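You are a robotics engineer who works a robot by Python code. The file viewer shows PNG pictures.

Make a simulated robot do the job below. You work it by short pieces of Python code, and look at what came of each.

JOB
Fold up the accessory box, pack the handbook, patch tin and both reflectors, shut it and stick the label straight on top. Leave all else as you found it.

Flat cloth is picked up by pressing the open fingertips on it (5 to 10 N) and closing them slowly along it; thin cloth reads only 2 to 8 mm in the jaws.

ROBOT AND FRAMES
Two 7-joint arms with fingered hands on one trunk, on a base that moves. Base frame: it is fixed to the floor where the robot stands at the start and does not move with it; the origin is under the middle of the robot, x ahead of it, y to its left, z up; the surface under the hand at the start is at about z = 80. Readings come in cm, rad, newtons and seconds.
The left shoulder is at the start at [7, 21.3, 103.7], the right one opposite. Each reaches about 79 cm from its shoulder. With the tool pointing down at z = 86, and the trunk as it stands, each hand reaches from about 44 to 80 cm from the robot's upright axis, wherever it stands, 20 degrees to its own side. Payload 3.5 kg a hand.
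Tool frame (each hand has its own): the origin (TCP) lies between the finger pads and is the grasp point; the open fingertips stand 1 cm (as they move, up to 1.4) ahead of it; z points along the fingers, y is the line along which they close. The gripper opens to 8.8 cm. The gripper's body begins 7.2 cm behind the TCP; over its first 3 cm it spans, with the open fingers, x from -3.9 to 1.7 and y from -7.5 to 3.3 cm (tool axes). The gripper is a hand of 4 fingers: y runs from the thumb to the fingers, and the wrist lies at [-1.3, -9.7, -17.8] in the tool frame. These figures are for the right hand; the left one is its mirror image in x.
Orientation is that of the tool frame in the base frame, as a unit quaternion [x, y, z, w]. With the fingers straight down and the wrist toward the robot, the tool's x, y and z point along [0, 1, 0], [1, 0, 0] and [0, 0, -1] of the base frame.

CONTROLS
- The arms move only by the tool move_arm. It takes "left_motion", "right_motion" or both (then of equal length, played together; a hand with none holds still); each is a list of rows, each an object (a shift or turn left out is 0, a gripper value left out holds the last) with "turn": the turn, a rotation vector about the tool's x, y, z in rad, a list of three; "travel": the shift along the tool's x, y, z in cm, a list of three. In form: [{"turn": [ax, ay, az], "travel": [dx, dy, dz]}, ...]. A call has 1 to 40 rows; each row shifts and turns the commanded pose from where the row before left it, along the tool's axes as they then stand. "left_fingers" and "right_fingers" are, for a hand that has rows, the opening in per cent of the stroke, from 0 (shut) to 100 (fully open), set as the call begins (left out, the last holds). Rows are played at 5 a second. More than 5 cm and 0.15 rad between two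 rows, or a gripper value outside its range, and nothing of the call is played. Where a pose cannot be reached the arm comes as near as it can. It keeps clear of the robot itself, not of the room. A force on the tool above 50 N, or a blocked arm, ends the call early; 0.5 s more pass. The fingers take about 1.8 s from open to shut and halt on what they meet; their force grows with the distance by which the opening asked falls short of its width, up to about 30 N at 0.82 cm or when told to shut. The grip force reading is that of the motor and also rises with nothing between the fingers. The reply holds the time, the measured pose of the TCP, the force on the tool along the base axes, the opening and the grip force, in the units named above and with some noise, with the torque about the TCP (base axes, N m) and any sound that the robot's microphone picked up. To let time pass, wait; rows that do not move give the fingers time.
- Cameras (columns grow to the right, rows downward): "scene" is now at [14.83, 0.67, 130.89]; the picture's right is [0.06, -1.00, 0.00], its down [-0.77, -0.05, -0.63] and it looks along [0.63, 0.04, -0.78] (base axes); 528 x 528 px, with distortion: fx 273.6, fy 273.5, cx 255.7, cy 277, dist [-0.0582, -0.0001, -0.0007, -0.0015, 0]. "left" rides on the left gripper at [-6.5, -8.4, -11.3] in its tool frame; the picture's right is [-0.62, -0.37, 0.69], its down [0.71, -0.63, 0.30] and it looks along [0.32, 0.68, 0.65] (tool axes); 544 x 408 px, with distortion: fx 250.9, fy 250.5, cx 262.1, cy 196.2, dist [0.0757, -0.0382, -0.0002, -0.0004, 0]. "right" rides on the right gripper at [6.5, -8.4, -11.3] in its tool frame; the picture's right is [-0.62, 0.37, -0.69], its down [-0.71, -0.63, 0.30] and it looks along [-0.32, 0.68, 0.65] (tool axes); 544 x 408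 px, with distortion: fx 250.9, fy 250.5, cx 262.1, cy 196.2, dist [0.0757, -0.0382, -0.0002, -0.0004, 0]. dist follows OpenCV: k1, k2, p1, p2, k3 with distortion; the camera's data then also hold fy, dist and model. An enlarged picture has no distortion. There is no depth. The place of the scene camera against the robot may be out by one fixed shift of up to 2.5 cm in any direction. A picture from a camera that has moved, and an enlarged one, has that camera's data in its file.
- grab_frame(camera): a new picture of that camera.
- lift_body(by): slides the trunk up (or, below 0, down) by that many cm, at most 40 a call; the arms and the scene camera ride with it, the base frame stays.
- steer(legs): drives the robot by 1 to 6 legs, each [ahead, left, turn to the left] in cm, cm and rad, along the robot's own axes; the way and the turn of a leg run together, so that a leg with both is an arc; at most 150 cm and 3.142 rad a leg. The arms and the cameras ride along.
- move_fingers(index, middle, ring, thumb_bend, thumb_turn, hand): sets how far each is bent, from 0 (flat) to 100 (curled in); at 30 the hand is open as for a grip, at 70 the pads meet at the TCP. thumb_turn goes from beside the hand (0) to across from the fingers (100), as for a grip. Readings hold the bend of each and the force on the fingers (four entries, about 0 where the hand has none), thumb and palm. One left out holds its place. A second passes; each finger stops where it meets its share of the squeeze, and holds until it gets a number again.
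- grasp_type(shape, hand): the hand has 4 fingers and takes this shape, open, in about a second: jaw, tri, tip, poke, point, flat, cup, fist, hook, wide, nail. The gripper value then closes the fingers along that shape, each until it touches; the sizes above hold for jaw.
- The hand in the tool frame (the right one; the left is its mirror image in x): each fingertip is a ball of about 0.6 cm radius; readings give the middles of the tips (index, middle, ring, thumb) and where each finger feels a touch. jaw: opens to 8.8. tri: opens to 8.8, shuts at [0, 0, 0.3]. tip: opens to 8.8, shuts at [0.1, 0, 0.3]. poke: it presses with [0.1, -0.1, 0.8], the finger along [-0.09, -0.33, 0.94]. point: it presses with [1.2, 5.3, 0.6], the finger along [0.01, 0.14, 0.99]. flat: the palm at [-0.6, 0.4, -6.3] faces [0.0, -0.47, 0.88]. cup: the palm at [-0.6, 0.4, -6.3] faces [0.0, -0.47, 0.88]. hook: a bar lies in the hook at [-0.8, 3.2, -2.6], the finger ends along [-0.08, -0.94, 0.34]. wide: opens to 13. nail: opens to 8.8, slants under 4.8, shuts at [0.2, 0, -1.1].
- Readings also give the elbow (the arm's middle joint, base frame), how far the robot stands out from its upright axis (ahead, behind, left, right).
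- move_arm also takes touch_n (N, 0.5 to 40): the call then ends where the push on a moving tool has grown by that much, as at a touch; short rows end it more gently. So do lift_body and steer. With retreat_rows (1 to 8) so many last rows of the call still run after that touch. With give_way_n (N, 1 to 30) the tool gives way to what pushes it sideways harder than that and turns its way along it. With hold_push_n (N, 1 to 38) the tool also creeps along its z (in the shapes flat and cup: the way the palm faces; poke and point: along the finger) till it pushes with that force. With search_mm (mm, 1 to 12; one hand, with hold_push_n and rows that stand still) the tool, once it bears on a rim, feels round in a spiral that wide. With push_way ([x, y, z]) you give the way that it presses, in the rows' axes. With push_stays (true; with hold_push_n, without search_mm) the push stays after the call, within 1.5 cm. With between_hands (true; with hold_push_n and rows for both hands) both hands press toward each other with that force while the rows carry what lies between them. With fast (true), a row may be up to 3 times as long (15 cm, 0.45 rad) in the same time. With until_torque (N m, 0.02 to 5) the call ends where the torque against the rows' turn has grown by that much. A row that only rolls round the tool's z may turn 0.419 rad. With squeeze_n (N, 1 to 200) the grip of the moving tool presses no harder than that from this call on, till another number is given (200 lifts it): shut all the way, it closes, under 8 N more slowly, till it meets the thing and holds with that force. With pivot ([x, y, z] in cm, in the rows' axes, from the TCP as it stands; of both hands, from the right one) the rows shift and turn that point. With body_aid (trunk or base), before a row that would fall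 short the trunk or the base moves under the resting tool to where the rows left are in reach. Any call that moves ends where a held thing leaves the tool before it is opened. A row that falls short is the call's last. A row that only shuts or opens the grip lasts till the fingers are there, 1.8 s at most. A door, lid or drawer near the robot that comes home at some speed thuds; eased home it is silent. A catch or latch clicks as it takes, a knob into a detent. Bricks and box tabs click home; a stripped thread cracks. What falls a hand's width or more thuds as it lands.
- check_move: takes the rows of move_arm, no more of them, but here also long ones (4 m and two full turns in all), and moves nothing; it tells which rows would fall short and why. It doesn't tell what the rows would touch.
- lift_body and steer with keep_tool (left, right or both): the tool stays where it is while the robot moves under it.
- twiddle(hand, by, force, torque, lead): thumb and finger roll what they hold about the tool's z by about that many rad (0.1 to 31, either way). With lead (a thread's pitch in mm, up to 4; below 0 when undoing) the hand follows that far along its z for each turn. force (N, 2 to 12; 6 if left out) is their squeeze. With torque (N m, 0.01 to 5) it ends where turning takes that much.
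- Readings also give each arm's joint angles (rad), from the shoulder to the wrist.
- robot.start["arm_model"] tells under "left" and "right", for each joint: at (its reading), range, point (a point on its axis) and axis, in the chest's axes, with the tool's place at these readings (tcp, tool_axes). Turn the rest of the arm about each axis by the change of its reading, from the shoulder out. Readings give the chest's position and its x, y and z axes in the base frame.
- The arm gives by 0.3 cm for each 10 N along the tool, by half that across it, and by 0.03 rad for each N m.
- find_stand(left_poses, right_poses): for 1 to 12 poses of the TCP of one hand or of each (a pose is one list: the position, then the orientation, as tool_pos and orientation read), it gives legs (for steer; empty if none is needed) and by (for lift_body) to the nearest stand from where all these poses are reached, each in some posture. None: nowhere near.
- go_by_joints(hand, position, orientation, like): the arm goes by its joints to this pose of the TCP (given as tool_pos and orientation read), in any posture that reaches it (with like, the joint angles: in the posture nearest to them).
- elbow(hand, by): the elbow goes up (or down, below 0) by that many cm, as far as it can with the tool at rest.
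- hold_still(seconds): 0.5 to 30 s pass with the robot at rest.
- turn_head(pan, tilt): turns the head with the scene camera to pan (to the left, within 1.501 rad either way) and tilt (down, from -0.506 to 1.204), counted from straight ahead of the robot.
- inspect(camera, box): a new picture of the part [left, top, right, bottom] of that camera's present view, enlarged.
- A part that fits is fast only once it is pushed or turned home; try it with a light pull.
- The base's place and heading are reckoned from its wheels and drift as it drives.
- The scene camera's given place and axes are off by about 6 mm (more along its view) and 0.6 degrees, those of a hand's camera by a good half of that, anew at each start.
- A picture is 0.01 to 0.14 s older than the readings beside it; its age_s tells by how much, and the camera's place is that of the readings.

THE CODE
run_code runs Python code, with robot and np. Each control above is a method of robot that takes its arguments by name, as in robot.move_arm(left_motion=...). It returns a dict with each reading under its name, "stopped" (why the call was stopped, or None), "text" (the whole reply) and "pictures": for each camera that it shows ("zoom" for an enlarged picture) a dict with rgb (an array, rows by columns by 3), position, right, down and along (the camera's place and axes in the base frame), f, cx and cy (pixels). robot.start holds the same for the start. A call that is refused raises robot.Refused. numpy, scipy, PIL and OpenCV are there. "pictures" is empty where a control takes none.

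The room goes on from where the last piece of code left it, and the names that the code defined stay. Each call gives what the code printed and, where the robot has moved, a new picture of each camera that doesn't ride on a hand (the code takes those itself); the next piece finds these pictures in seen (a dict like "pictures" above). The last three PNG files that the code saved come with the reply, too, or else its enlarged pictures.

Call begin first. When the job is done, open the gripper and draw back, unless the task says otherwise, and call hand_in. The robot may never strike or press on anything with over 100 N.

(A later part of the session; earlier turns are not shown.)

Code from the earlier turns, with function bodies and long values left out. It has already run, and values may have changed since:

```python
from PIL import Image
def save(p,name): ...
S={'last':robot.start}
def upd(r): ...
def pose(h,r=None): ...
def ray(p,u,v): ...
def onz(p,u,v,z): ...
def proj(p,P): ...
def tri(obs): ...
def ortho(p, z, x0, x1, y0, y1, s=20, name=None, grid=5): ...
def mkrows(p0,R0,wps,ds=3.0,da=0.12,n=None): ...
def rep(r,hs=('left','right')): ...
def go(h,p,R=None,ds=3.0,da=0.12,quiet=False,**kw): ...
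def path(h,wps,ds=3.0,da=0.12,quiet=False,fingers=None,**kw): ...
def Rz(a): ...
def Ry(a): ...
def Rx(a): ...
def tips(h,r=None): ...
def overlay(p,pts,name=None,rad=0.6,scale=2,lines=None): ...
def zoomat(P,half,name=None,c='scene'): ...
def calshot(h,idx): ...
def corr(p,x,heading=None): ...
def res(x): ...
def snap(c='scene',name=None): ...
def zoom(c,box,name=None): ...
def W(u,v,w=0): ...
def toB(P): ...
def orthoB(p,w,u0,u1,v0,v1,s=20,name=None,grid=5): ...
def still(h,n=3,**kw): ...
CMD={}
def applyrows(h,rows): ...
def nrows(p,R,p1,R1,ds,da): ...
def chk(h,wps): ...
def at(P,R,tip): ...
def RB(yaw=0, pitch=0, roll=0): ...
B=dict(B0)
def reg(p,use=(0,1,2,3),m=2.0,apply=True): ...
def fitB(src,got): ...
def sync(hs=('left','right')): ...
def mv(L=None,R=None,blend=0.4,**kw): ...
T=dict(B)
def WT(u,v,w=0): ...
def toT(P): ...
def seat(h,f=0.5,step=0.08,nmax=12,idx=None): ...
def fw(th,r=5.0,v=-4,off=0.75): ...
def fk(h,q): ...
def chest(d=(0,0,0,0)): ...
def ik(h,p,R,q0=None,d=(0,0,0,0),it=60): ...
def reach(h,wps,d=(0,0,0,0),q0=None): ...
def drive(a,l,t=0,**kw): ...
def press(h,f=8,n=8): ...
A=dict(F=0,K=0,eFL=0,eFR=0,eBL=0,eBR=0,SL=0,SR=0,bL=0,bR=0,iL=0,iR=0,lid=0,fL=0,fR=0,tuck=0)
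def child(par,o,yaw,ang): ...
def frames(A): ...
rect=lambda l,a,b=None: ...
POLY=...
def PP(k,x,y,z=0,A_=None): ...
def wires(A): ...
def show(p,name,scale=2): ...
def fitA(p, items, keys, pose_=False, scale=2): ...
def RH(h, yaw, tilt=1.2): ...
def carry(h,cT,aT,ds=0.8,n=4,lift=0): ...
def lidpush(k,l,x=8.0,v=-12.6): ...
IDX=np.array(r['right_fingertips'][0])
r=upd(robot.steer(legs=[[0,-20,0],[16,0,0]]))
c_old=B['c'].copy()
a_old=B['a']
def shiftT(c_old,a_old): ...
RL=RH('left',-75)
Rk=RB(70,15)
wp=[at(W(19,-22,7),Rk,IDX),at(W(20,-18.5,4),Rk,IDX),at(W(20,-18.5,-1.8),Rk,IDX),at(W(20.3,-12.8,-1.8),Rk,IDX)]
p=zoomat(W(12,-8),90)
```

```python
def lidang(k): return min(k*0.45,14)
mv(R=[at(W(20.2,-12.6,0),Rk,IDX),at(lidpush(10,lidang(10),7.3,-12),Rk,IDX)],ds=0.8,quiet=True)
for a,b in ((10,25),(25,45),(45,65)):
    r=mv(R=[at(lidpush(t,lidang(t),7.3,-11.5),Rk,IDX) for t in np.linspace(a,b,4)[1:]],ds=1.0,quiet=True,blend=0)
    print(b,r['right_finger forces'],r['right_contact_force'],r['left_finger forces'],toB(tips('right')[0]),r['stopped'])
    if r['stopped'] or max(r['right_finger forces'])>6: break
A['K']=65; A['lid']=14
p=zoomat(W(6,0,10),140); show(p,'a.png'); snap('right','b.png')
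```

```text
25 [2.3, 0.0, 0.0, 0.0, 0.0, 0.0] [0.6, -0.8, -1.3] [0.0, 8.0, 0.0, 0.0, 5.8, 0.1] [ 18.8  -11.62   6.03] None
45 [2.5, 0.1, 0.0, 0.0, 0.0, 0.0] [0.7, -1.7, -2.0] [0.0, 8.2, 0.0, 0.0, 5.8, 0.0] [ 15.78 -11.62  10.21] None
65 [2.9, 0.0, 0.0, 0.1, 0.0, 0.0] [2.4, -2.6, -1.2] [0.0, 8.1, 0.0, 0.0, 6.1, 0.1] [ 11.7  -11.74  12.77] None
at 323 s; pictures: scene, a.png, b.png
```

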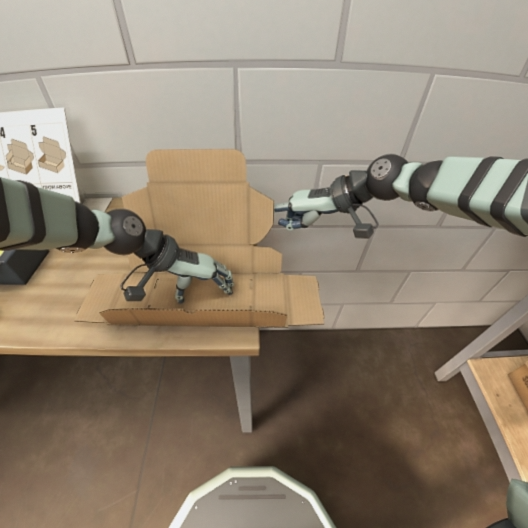

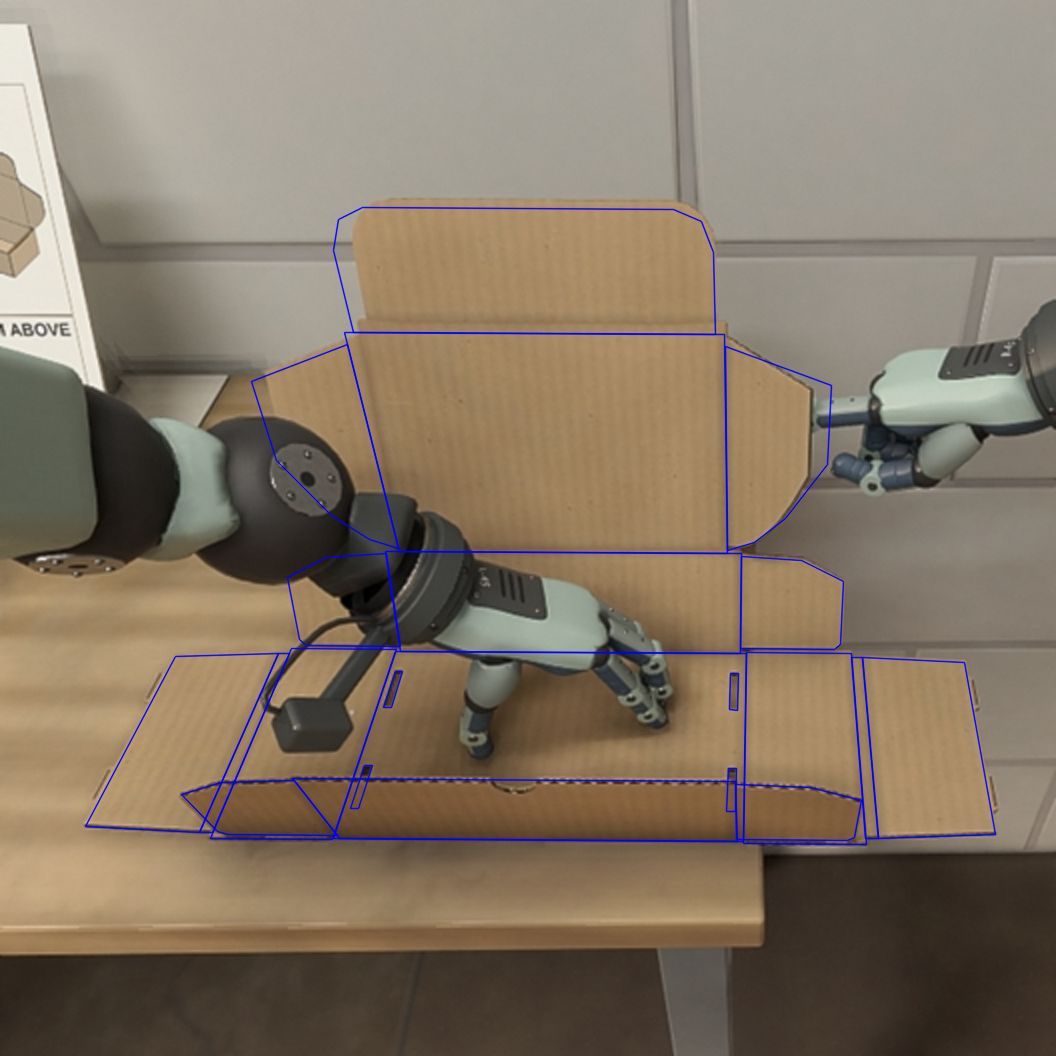

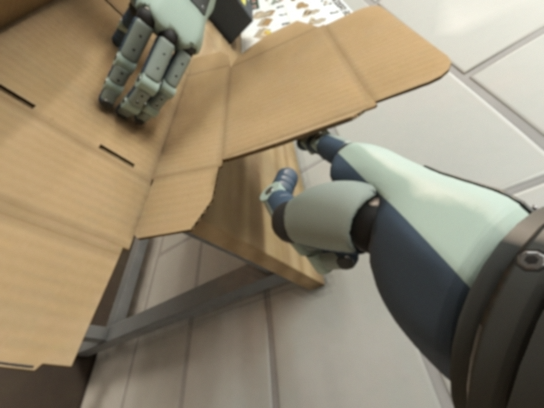

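```python
r=mv(R=[at(lidpush(t,8,7.3,-11.5),Rk,IDX) for t in (55,45,35,25)],ds=1.0,quiet=True); print(r['right_finger forces'])
RL2=RH('left',-15)
mv(L=[(W(0,-1,9),RL),(W(0,12,11),RH('left',-45)),(W(0,21.3,8),RL2),(W(0,21.3,1.8),RL2)])
print(toB(tips('left')))
press('left',18,8)
p=zoomat(W(6,0,6),140); A['K']=35;A['lid']=0; show(p,'a.png')
for yaw,pit in ((85,15),(95,15),(95,0),(105,10)):
    Rk2=RB(yaw,pit)
    print(yaw,pit,reach('right',[at(lidpush(k,8,6,-8.5),Rk2,IDX) for k in (30,45,60,90,110,135)])[0])
```

```text
[0.0, 0.0, 0.0, 0.1, 0.0, 0.1]
left pos [56.64 -4.98 81.34] q [0.817, 0.577, 0.009, 0.011] F [ 0.1 -1.   0. ] w 8.61 ff [0.0, 0.1, 0.1, 0.1, 0.1, 0.1]
   err left [-0.   -0.01 -0.51] B [-0.   21.29  1.29]
[[ 4.61 19.51  1.25]
 [ 5.05 20.88  1.16]
 [ 5.39 22.2   1.47]
 [-4.75 22.62  1.  ]]
left pos [56.71 -5.04 80.98] q [0.816, 0.578, 0.014, 0.015] F [-4.6  2.4 20.3] w 8.78 ff [0.0, 11.3, 0.1, 0.0, 8.3, 0.1]
85 15 [0.8, 0.0, 0.0, 0.0, 0.0, 0.0]
95 15 [5.1, 2.3, 0.1, 0.0, 0.0, 0.0]
95 0 [5.5, 2.6, 0.4, 0.0, 0.0, 0.0]
105 10 [9.0, 6.5, 3.2, 0.0, 0.0, 0.0]
at 336 s; pictures: scene, a.png
```

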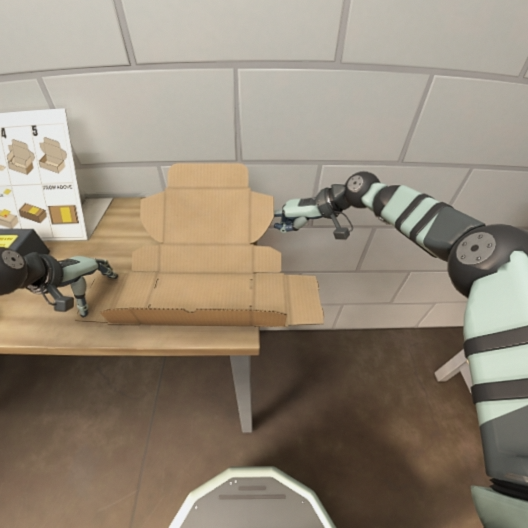

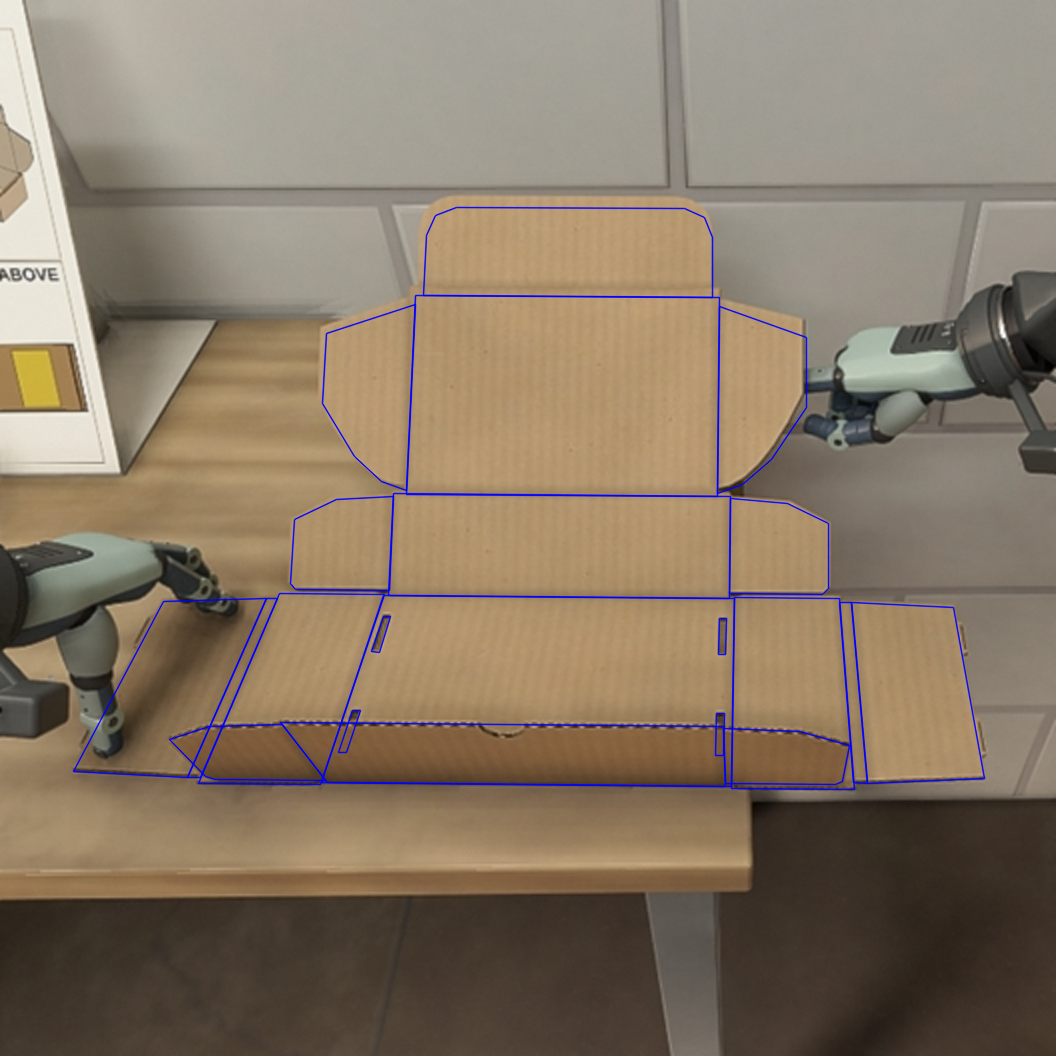

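```python
def Rk_(k): return RB(np.interp(k,[30,90],[83,103]),np.interp(k,[60,120],[26,8]))
wp=[at(lidpush(24,4,6.5,-11.5),RB(78,22),IDX),at(lidpush(26,4,6,-8.5),Rk_(26),IDX)]
print(chk('right',wp+[at(lidpush(k,8,6,-8.5),Rk_(k),IDX) for k in (45,60,90,110,130)]).split('\n')[0])
mv(R=wp,ds=1)
for a,b in ((26,45),(45,65),(65,85),(85,100)):
    r=mv(R=[at(lidpush(t,np.interp(t,[30,65],[3,10]),6,-8.5),Rk_(t),IDX) for t in np.linspace(a,b,4)[1:]],ds=1.0,da=0.06,quiet=True,blend=0)
    print(b,r['right_finger forces'],r['right_contact_force'],r['left_finger forces'],toB(tips('right')[0]),r['stopped'],'reach' in r['text'])
    if r['stopped'] or max(r['right_finger forces'])>6: break
A['K']=100; A['lid']=10
p=zoomat(W(3,0,10),150); show(p,'a.png'); pr=snap('right'); show(pr,'b.png')
```

```text
right hand would fall short: row 2 (row 2: the arm is stretched; short by 1.2 cm and 0.035 rad; another posture of the arm reaches the last pose; with body_aid the robot looks for a place from which the rows are in reach)
right pos [ 71.77 -43.66  80.16] q [0.116, 0.97, 0.212, 0.024] F [ 0.2 -0.4 -0.5] w 3.63 ff [0.0, 0.1, 0.0, 0.1, 0.0, 0.0]
  > right hand out of reach, approached as far as the arm can: row 6 (row 6: the arm is stretched; short by 0.5 cm and 0.017 rad)
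   err right [0. 0. 0.] B [ 18.18 -16.05   0.11]
45 [0.8, 0.1, 0.0, 0.1, 0.0, 0.0] [1.1, -0.3, -0.3] [0.0, 9.5, 0.0, 0.1, 9.2, 0.1] [15.68 -8.41  8.65] None False
65 [1.0, 0.0, 0.1, 0.0, 0.0, 0.0] [0.6, 0.0, -0.5] [0.0, 9.0, 0.0, 0.0, 8.1, 0.0] [11.96 -8.35 11.49] None False
85 [1.8, 0.0, 0.1, 0.0, 0.0, 0.1] [1.6, -0.5, -1.6] [0.0, 8.5, 0.0, 0.0, 8.6, 0.0] [ 7.52 -8.44 12.37] None False
100 [1.3, 0.0, 0.1, 0.0, 0.0, 0.0] [1.6, -0.2, -0.2] [0.0, 8.3, 0.0, 0.0, 8.4, 0.0] [ 4.35 -8.64 11.7 ] None False
at 345 s; pictures: scene, a.png, b.png
```

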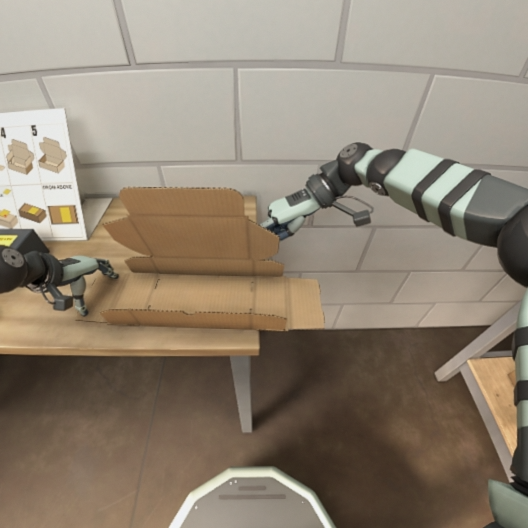

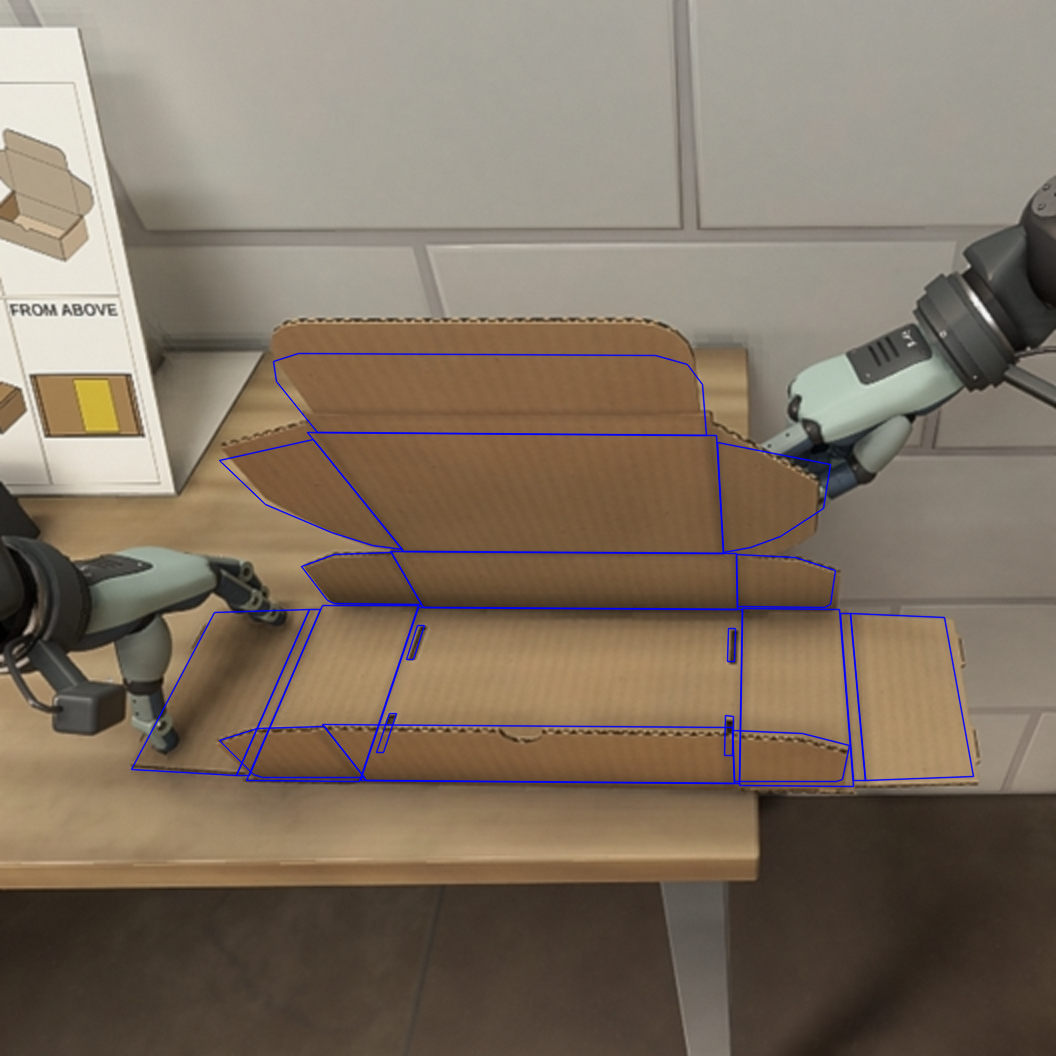

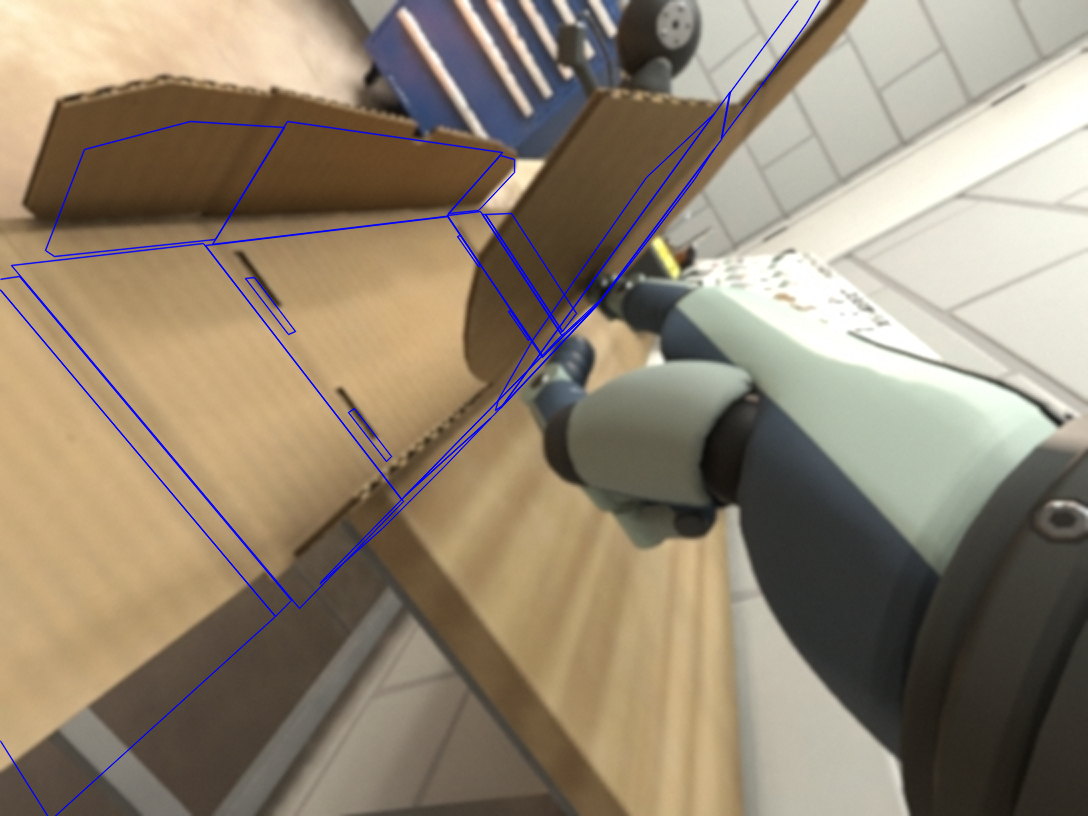

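```python
for a,b in ((100,115),(115,129)):
    r=mv(R=[at(lidpush(t,10,5.7,-8.5),Rk_(t),IDX) for t in np.linspace(a,b,4)[1:]],ds=1.0,da=0.06,quiet=True,blend=0)
    print(b,r['right_finger forces'],r['right_contact_force'],r['left_finger forces'],toB(tips('right')[0]),r['stopped'],'reach' in r['text'])
    if r['stopped'] or max(r['right_finger forces'])>6: break
A['K']=129; A['lid']=10
p=zoomat(W(3,0,10),150); show(p,'a.png'); pr=snap('right'); show(pr,'b.png')
r=mv(R=[at(lidpush(t,5,6,-8.5),Rk_(t),IDX) for t in (120,110,100,90,80,70)],ds=1.0,da=0.06,quiet=True); print(r['right_finger forces'])
A['K']=88; A['lid']=2
p=zoomat(W(3,0,10),150); reg(p); show(p,'c.png')
```

```text
115 [1.5, 0.0, 0.1, 0.0, 0.0, 0.0] [1.8, -1.0, 1.4] [0.1, 9.9, 0.0, 0.0, 8.8, 0.0] [ 1.23 -8.39 11.35] None False
129 [1.8, 0.1, 0.1, 0.1, 0.0, 0.0] [1.6, 0.7, 2.1] [0.1, 9.0, 0.1, 0.0, 9.6, 0.0] [-1.18 -8.02  9.75] None False
[0.0, 0.1, 0.0, 0.0, 0.1, 0.1]
slot 0 0.89 [-0.1 -0.2]
slot 1 0.5 [-0.05 -0.05]
slot 2 0.86 [-0.55 -0.15]
slot 3 0.59 [-0.6  0. ]
B {'c': array([ 54.6 , -26.28,  80.05]), 'a': np.float64(-5.9875894086039825)} moved [-0.32 -0.1 ] -1.39
at 357 s; pictures: scene, a.png, b.png, c.png
```

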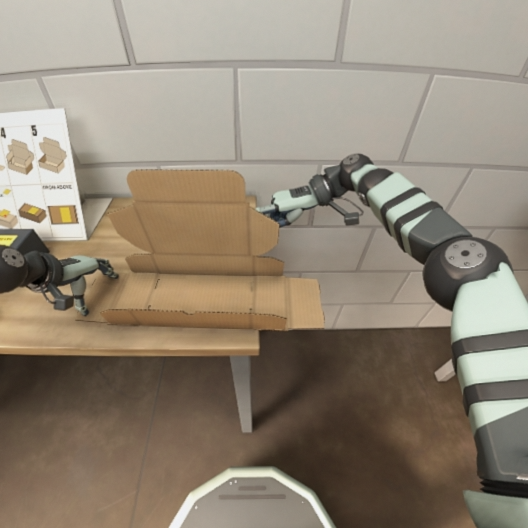

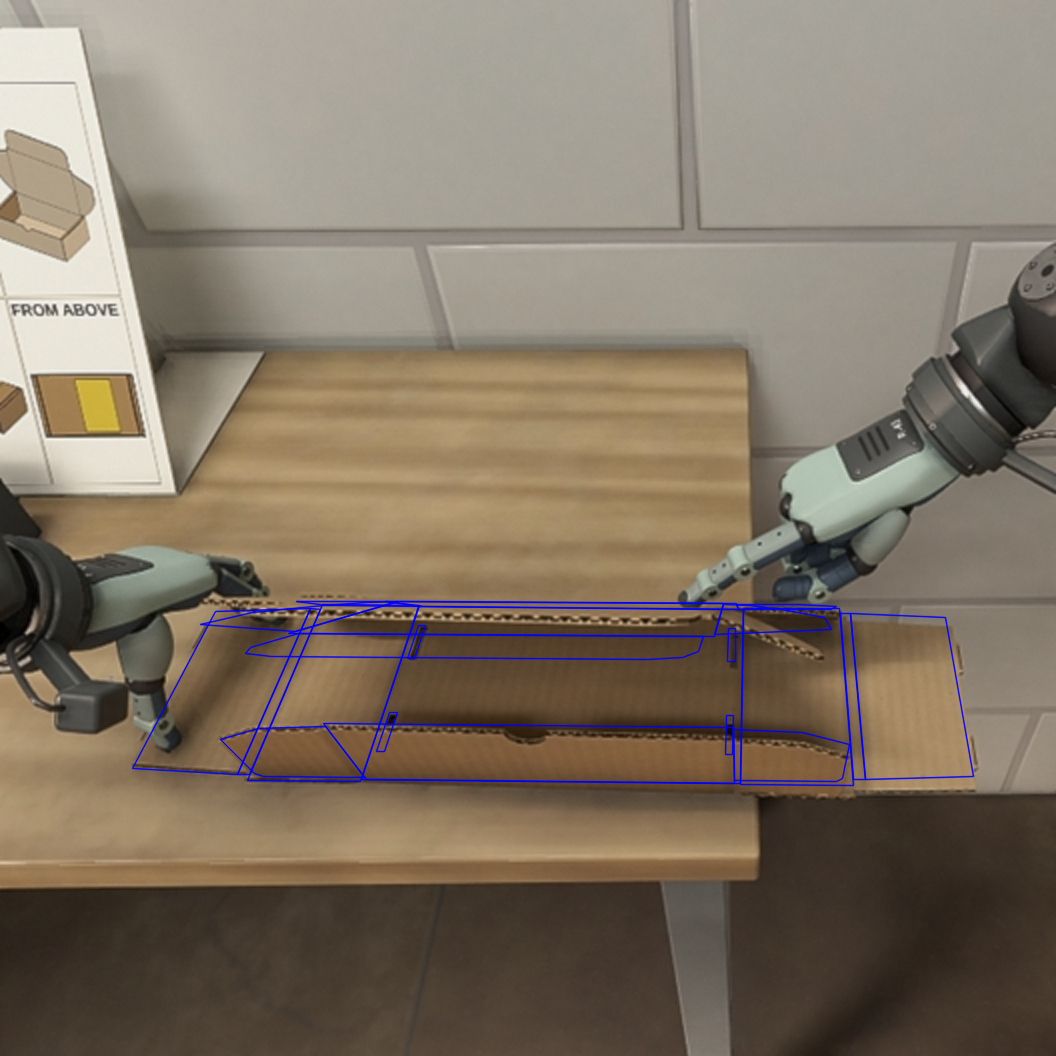

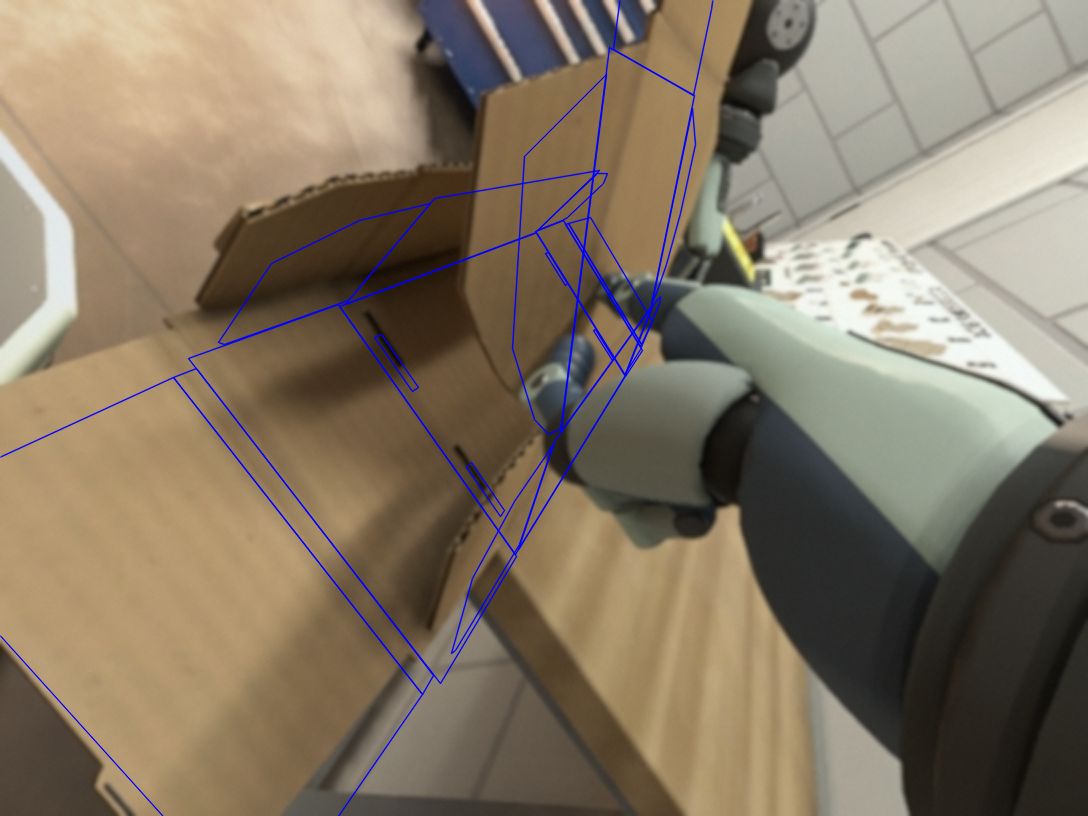

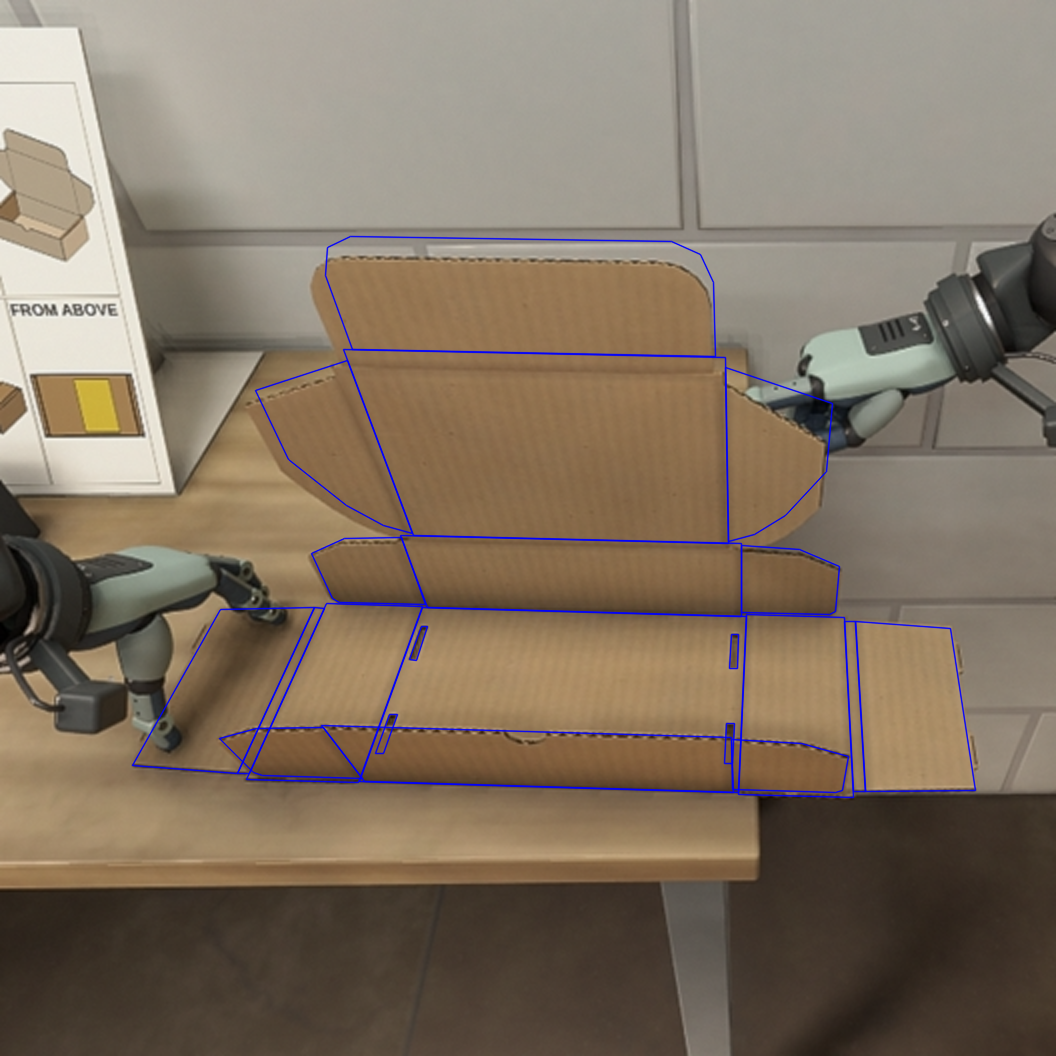

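```python
fitA(p,[('lid',13.03,9.75,334,365),('lid',13.03,-9.75,727,372),('tuck',5.95,0,515,259),('K',6.45,10.55,400,538),('K',6.45,-10.55,742,545),('fR',5.6,10.4,828,441),('fL',5.6,-10.4,246,406)],['K','lid','fR','tuck','fL'])
EAR={'eFL':(-6.7,10.55,-1),'eFR':(-6.7,-10.55,1),'eBL':(6.68,10.55,1),'eBR':(6.68,-10.55,-1)}
def earpt(e,th,r=4.4,w=3.8,wall=90):
    A_=dict(A); A_[e]=th; A_['F']=A_['K']=wall
    sg=np.sign(POLY[e][1,1])
    return PP(e,r,sg*(w-0.15),-0.75,A_)
def Re(th): return RB(np.interp(th,[0,90],[110,98]),5)
wp=[at(W(12,-19,10),RB(95,10),IDX),at(W(10,-16,4.5),RB(105,5),IDX)]+[at(earpt('eBR',t),Re(t),IDX) for t in (-10,0,30,60,90,122)]
print([toB(earpt('eBR',t)) for t in (0,90,122)])
print(reach('right',wp)[0]); print(chk('right',wp).split('\n')[0])
```

```text
{'K': 89.4, 'lid': 5.9, 'fR': 19.1, 'tuck': -4.8, 'fL': 2.0} {'c': array([ 54.6 , -26.28,  80.05]), 'a': np.float64(-5.9875894086039825)} res 0.52
[array([  7.43, -14.95,   3.8 ]), array([  2.28, -11.3 ,   3.8 ]), array([ 2.55, -8.85,  3.8 ])]
[0.0, 0.0, 0.0, 0.0, 0.0, 0.0, 0.0, 0.0]
every row is in reach
at 359 s; pictures: scene
```

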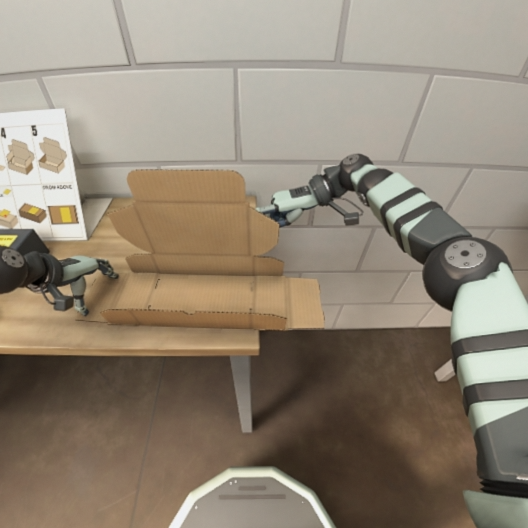

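```python
def foldear(h,e,Rf,tip,angs=((-10,30),(30,60),(60,90),(90,122)),back=65,**kw):
    K_='L' if h=='left' else 'R'
    for a,b in angs:
        r=mv(**{K_:[at(earpt(e,t,**kw),Rf(t),tip) for t in np.linspace(a,b,4)[1:]]},ds=0.7,da=0.06,quiet=True,blend=0.2)
        print(e,b,r[h+'_finger forces'],r[h+'_contact_force'],toB(tips(h)[0]),r['stopped'],'reach' in r['text'])
        if r['stopped'] or max(r[h+'_finger forces'])>5: return False
    S['pk']=zoomat(W(0,0,4),130)
    mv(**{K_:[at(earpt(e,t,**kw),Rf(t),tip) for t in np.linspace(b,back,5)[1:]]},ds=0.7,da=0.06,quiet=True)
    return True
mv(R=wp[:3],ds=2)
ok=foldear('right','eBR',Re,IDX)
A['eBR']=122; show(S['pk'],'a.png')
mv(R=[at(W(2,-17,6),RB(85,5),IDX),at(W(-4,-20,10),RB(70,5),IDX)],quiet=True)
A['eBR']=86
p=zoomat(W(0,0,4),130); reg(p,use=(0,2)); show(p,'b.png')
```

```text
right pos [ 64.11 -49.22  81.11] q [-0.123, 0.992, 0.042, -0.004] F [0.6 0.2 0.1] w 3.88 ff [0.1, 0.0, 0.1, 0.0, 0.0, 0.1]
   err right [ 0.01 -0.12  0.06] B [ 11.85 -21.82   1.06]
eBR 30 [1.0, 0.1, 0.0, 0.0, 0.0, 0.1] [0.3, -0.1, 0.5] [  5.05 -14.64   3.75] None False
eBR 60 [3.8, 0.0, 0.1, 0.0, 0.0, 0.1] [1.9, -2.7, 0.9] [  3.43 -13.68   3.48] None False
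eBR 90 [6.8, 0.0, 0.0, 0.0, 0.1, 0.1] [2.9, -5.4, 3.1] [  2.8  -11.71   3.33] None False
Traceback (most recent call last):
  File "code44", line 12, in <module>
    A['eBR']=122; show(S['pk'],'a.png')
                       ~^^^^^^
KeyError: 'pk'
at 368 s; pictures: scene
```

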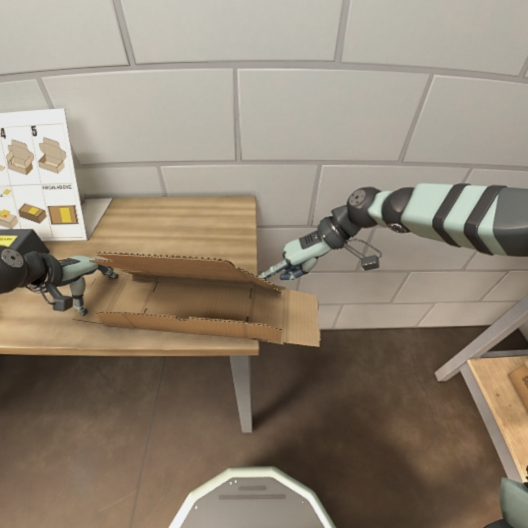

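```python
p=zoomat(W(0,-5,4),130,'a.png'); snap('right','b.png')
mv(R=[at(W(3.5,-14,4),Re(60),IDX),at(W(7,-17,4.5),Re(30),IDX),at(W(10,-17,4.5),Re(0),IDX)],ds=0.8)
p=zoomat(W(0,0,8),150); reg(p,use=(0,2)); A['eBR']=20; show(p,'c.png')
```

```text
right pos [ 65.55 -51.48  81.73] q [-0.118, 0.992, 0.042, -0.004] F [-0.7  0.7  0.5] w 3.65 ff [0.0, 0.1, 0.0, 0.0, 0.0, 0.0]
  > right hand out of reach, approached as far as the arm can: row 16 (row 16: the arm is stretched; short by 0.4 cm and 0.0 rad)
   err right [0. 0. 0.] B [ 13.52 -23.92   1.68]
slot 0 0.82 [-0.75  0.  ]
slot 2 0.78 [-1.95  0.1 ]
B {'c': array([ 53.29, -25.88,  80.05]), 'a': np.float64(-9.370595199934598)} moved [-1.34  0.26] -3.38
at 375 s; pictures: scene, a.png, b.png, c.png
```

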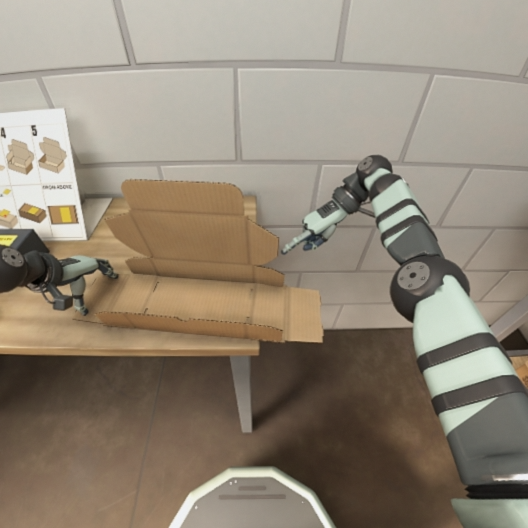

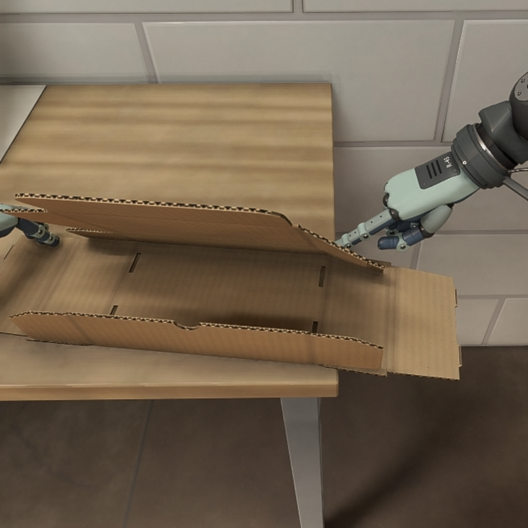

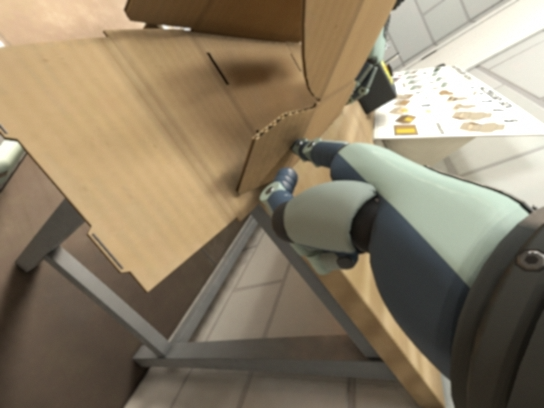

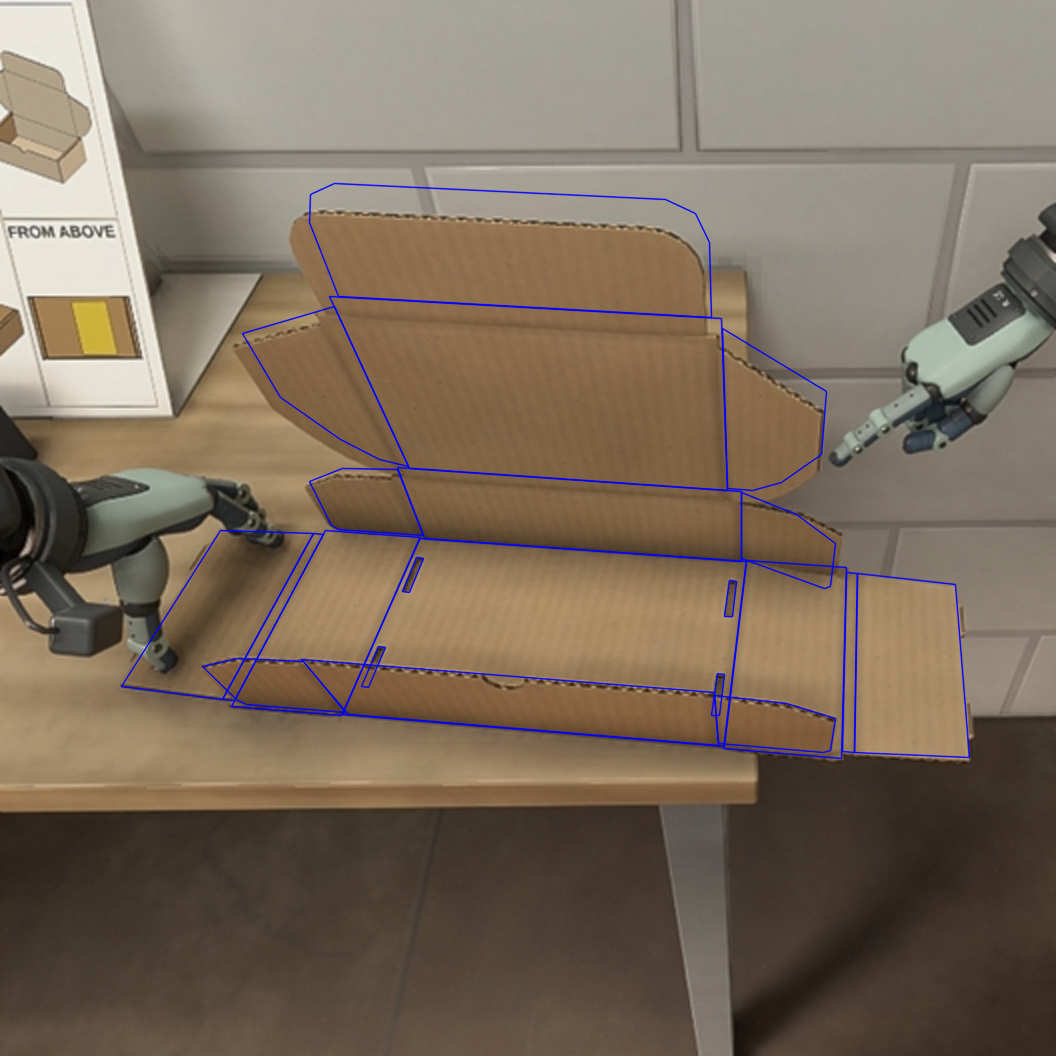

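```python
fitA(p,[('lid',13.03,9.75,322,310),('lid',13.03,-9.75,721,335),('tuck',5.95,0,503,220),('K',6.45,10.55,396,474),('K',6.45,-10.55,742,497),('fR',5.6,10.4,822,412),('eBR',6.15,4.75,840,533)],['K','lid','fR','tuck','eBR'])
mv(R=[at(W(6,-22,8),RB(90,5),IDX)],quiet=True)
p1=zoomat(W(6,0,14),90)
upd(robot.hold_still(seconds=25))
p2=zoomat(W(6,0,14),90)
Image.fromarray(np.hstack([overlay(q,None,scale=1,lines=wires(A)) for q in (p1,p2)])).save('a.png')
for yaw in (-70,-80,-90): print(yaw,reach('left',[(W(0,10,12),RB(-50)),(W(1,0.5,10),RB(yaw)),(W(2.5,0.5,1.2),RB(yaw))]))
```

```text
{'K': 93.2, 'lid': 5.0, 'fR': 23.2, 'tuck': -2.1, 'eBR': 8.4} {'c': array([ 53.29, -25.88,  80.05]), 'a': np.float64(-9.370595199934598)} res 0.71
-70 ([0.0, 0.0, 0.0], array([ 2.4 ,  0.17,  0.07,  1.72, -0.53, -0.5 , -1.1 ]))
-80 ([0.0, 0.0, 0.0], array([ 2.35,  0.18,  0.08,  1.62, -0.59, -0.64, -1.19]))
-90 ([0.0, 0.0, 0.0], array([ 2.29,  0.18,  0.09,  1.52, -0.65, -0.77, -1.27]))
at 404 s; pictures: scene, a.png
```

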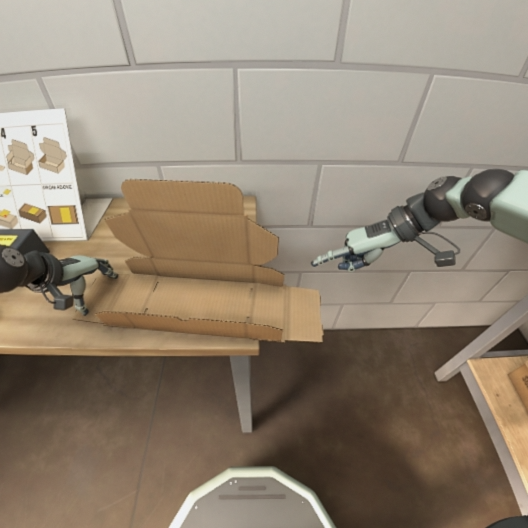

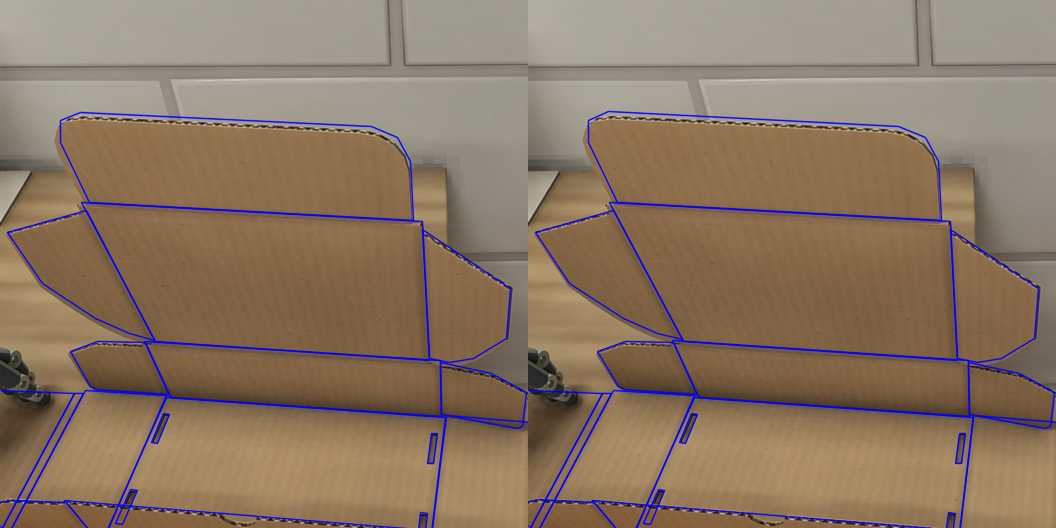

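```python
RL=RH('left',-88)
mv(L=[(CMD['left'][0]+[0,0,9],None),(W(-2,12,10.5),RH('left',-55)),(W(-1.5,0.5,10),RL),(W(-1,0.5,2.3),RL)],ds=2.5)
r=mv(L=[(W(2.8,0.5,2.0),RL)],ds=0.7)
print(toB(tips('left')))
press('left',14,8)
p=zoomat(W(0,0,8),150); reg(p,use=(2,3),apply=False); A['K']=85; A['lid']=0; show(p,'a.png'); pr=snap('right'); show(pr,'b.png')
```

```text
left pos [ 52.37 -25.1   81.48] q [0.998, -0.065, -0.001, 0.008] F [0.4 0.6 0.7] w 8.8 ff [0.0, 0.0, 0.0, 0.0, 0.0, 0.0]
   err left [-0.02  0.13 -0.87] B [-1.04  0.62  1.43]
left pos [ 56.26 -25.84  81.47] q [0.998, -0.065, 0.0, 0.009] F [-0.6 -1.1 -0.2] w 8.8 ff [0.1, 0.0, 0.0, 0.1, 0.0, 0.0]
   err left [ 0.12  0.01 -0.58] B [2.92 0.53 1.42]
[[ 2.56 -4.4   1.33]
 [ 4.05 -4.38  1.03]
 [ 5.36 -4.37  1.54]
 [ 2.78  5.54  1.28]]
left pos [ 56.21 -25.73  81.03] q [0.998, -0.066, 0.005, 0.016] F [ 0.3  3.3 14.3] w 8.78 ff [0.1, 11.2, 0.0, 0.0, 3.6, 0.0]
slot 2 0.85 [0.05 0.05]
slot 3 0.53 [0.   0.05]
at 415 s; pictures: scene, a.png, b.png
```

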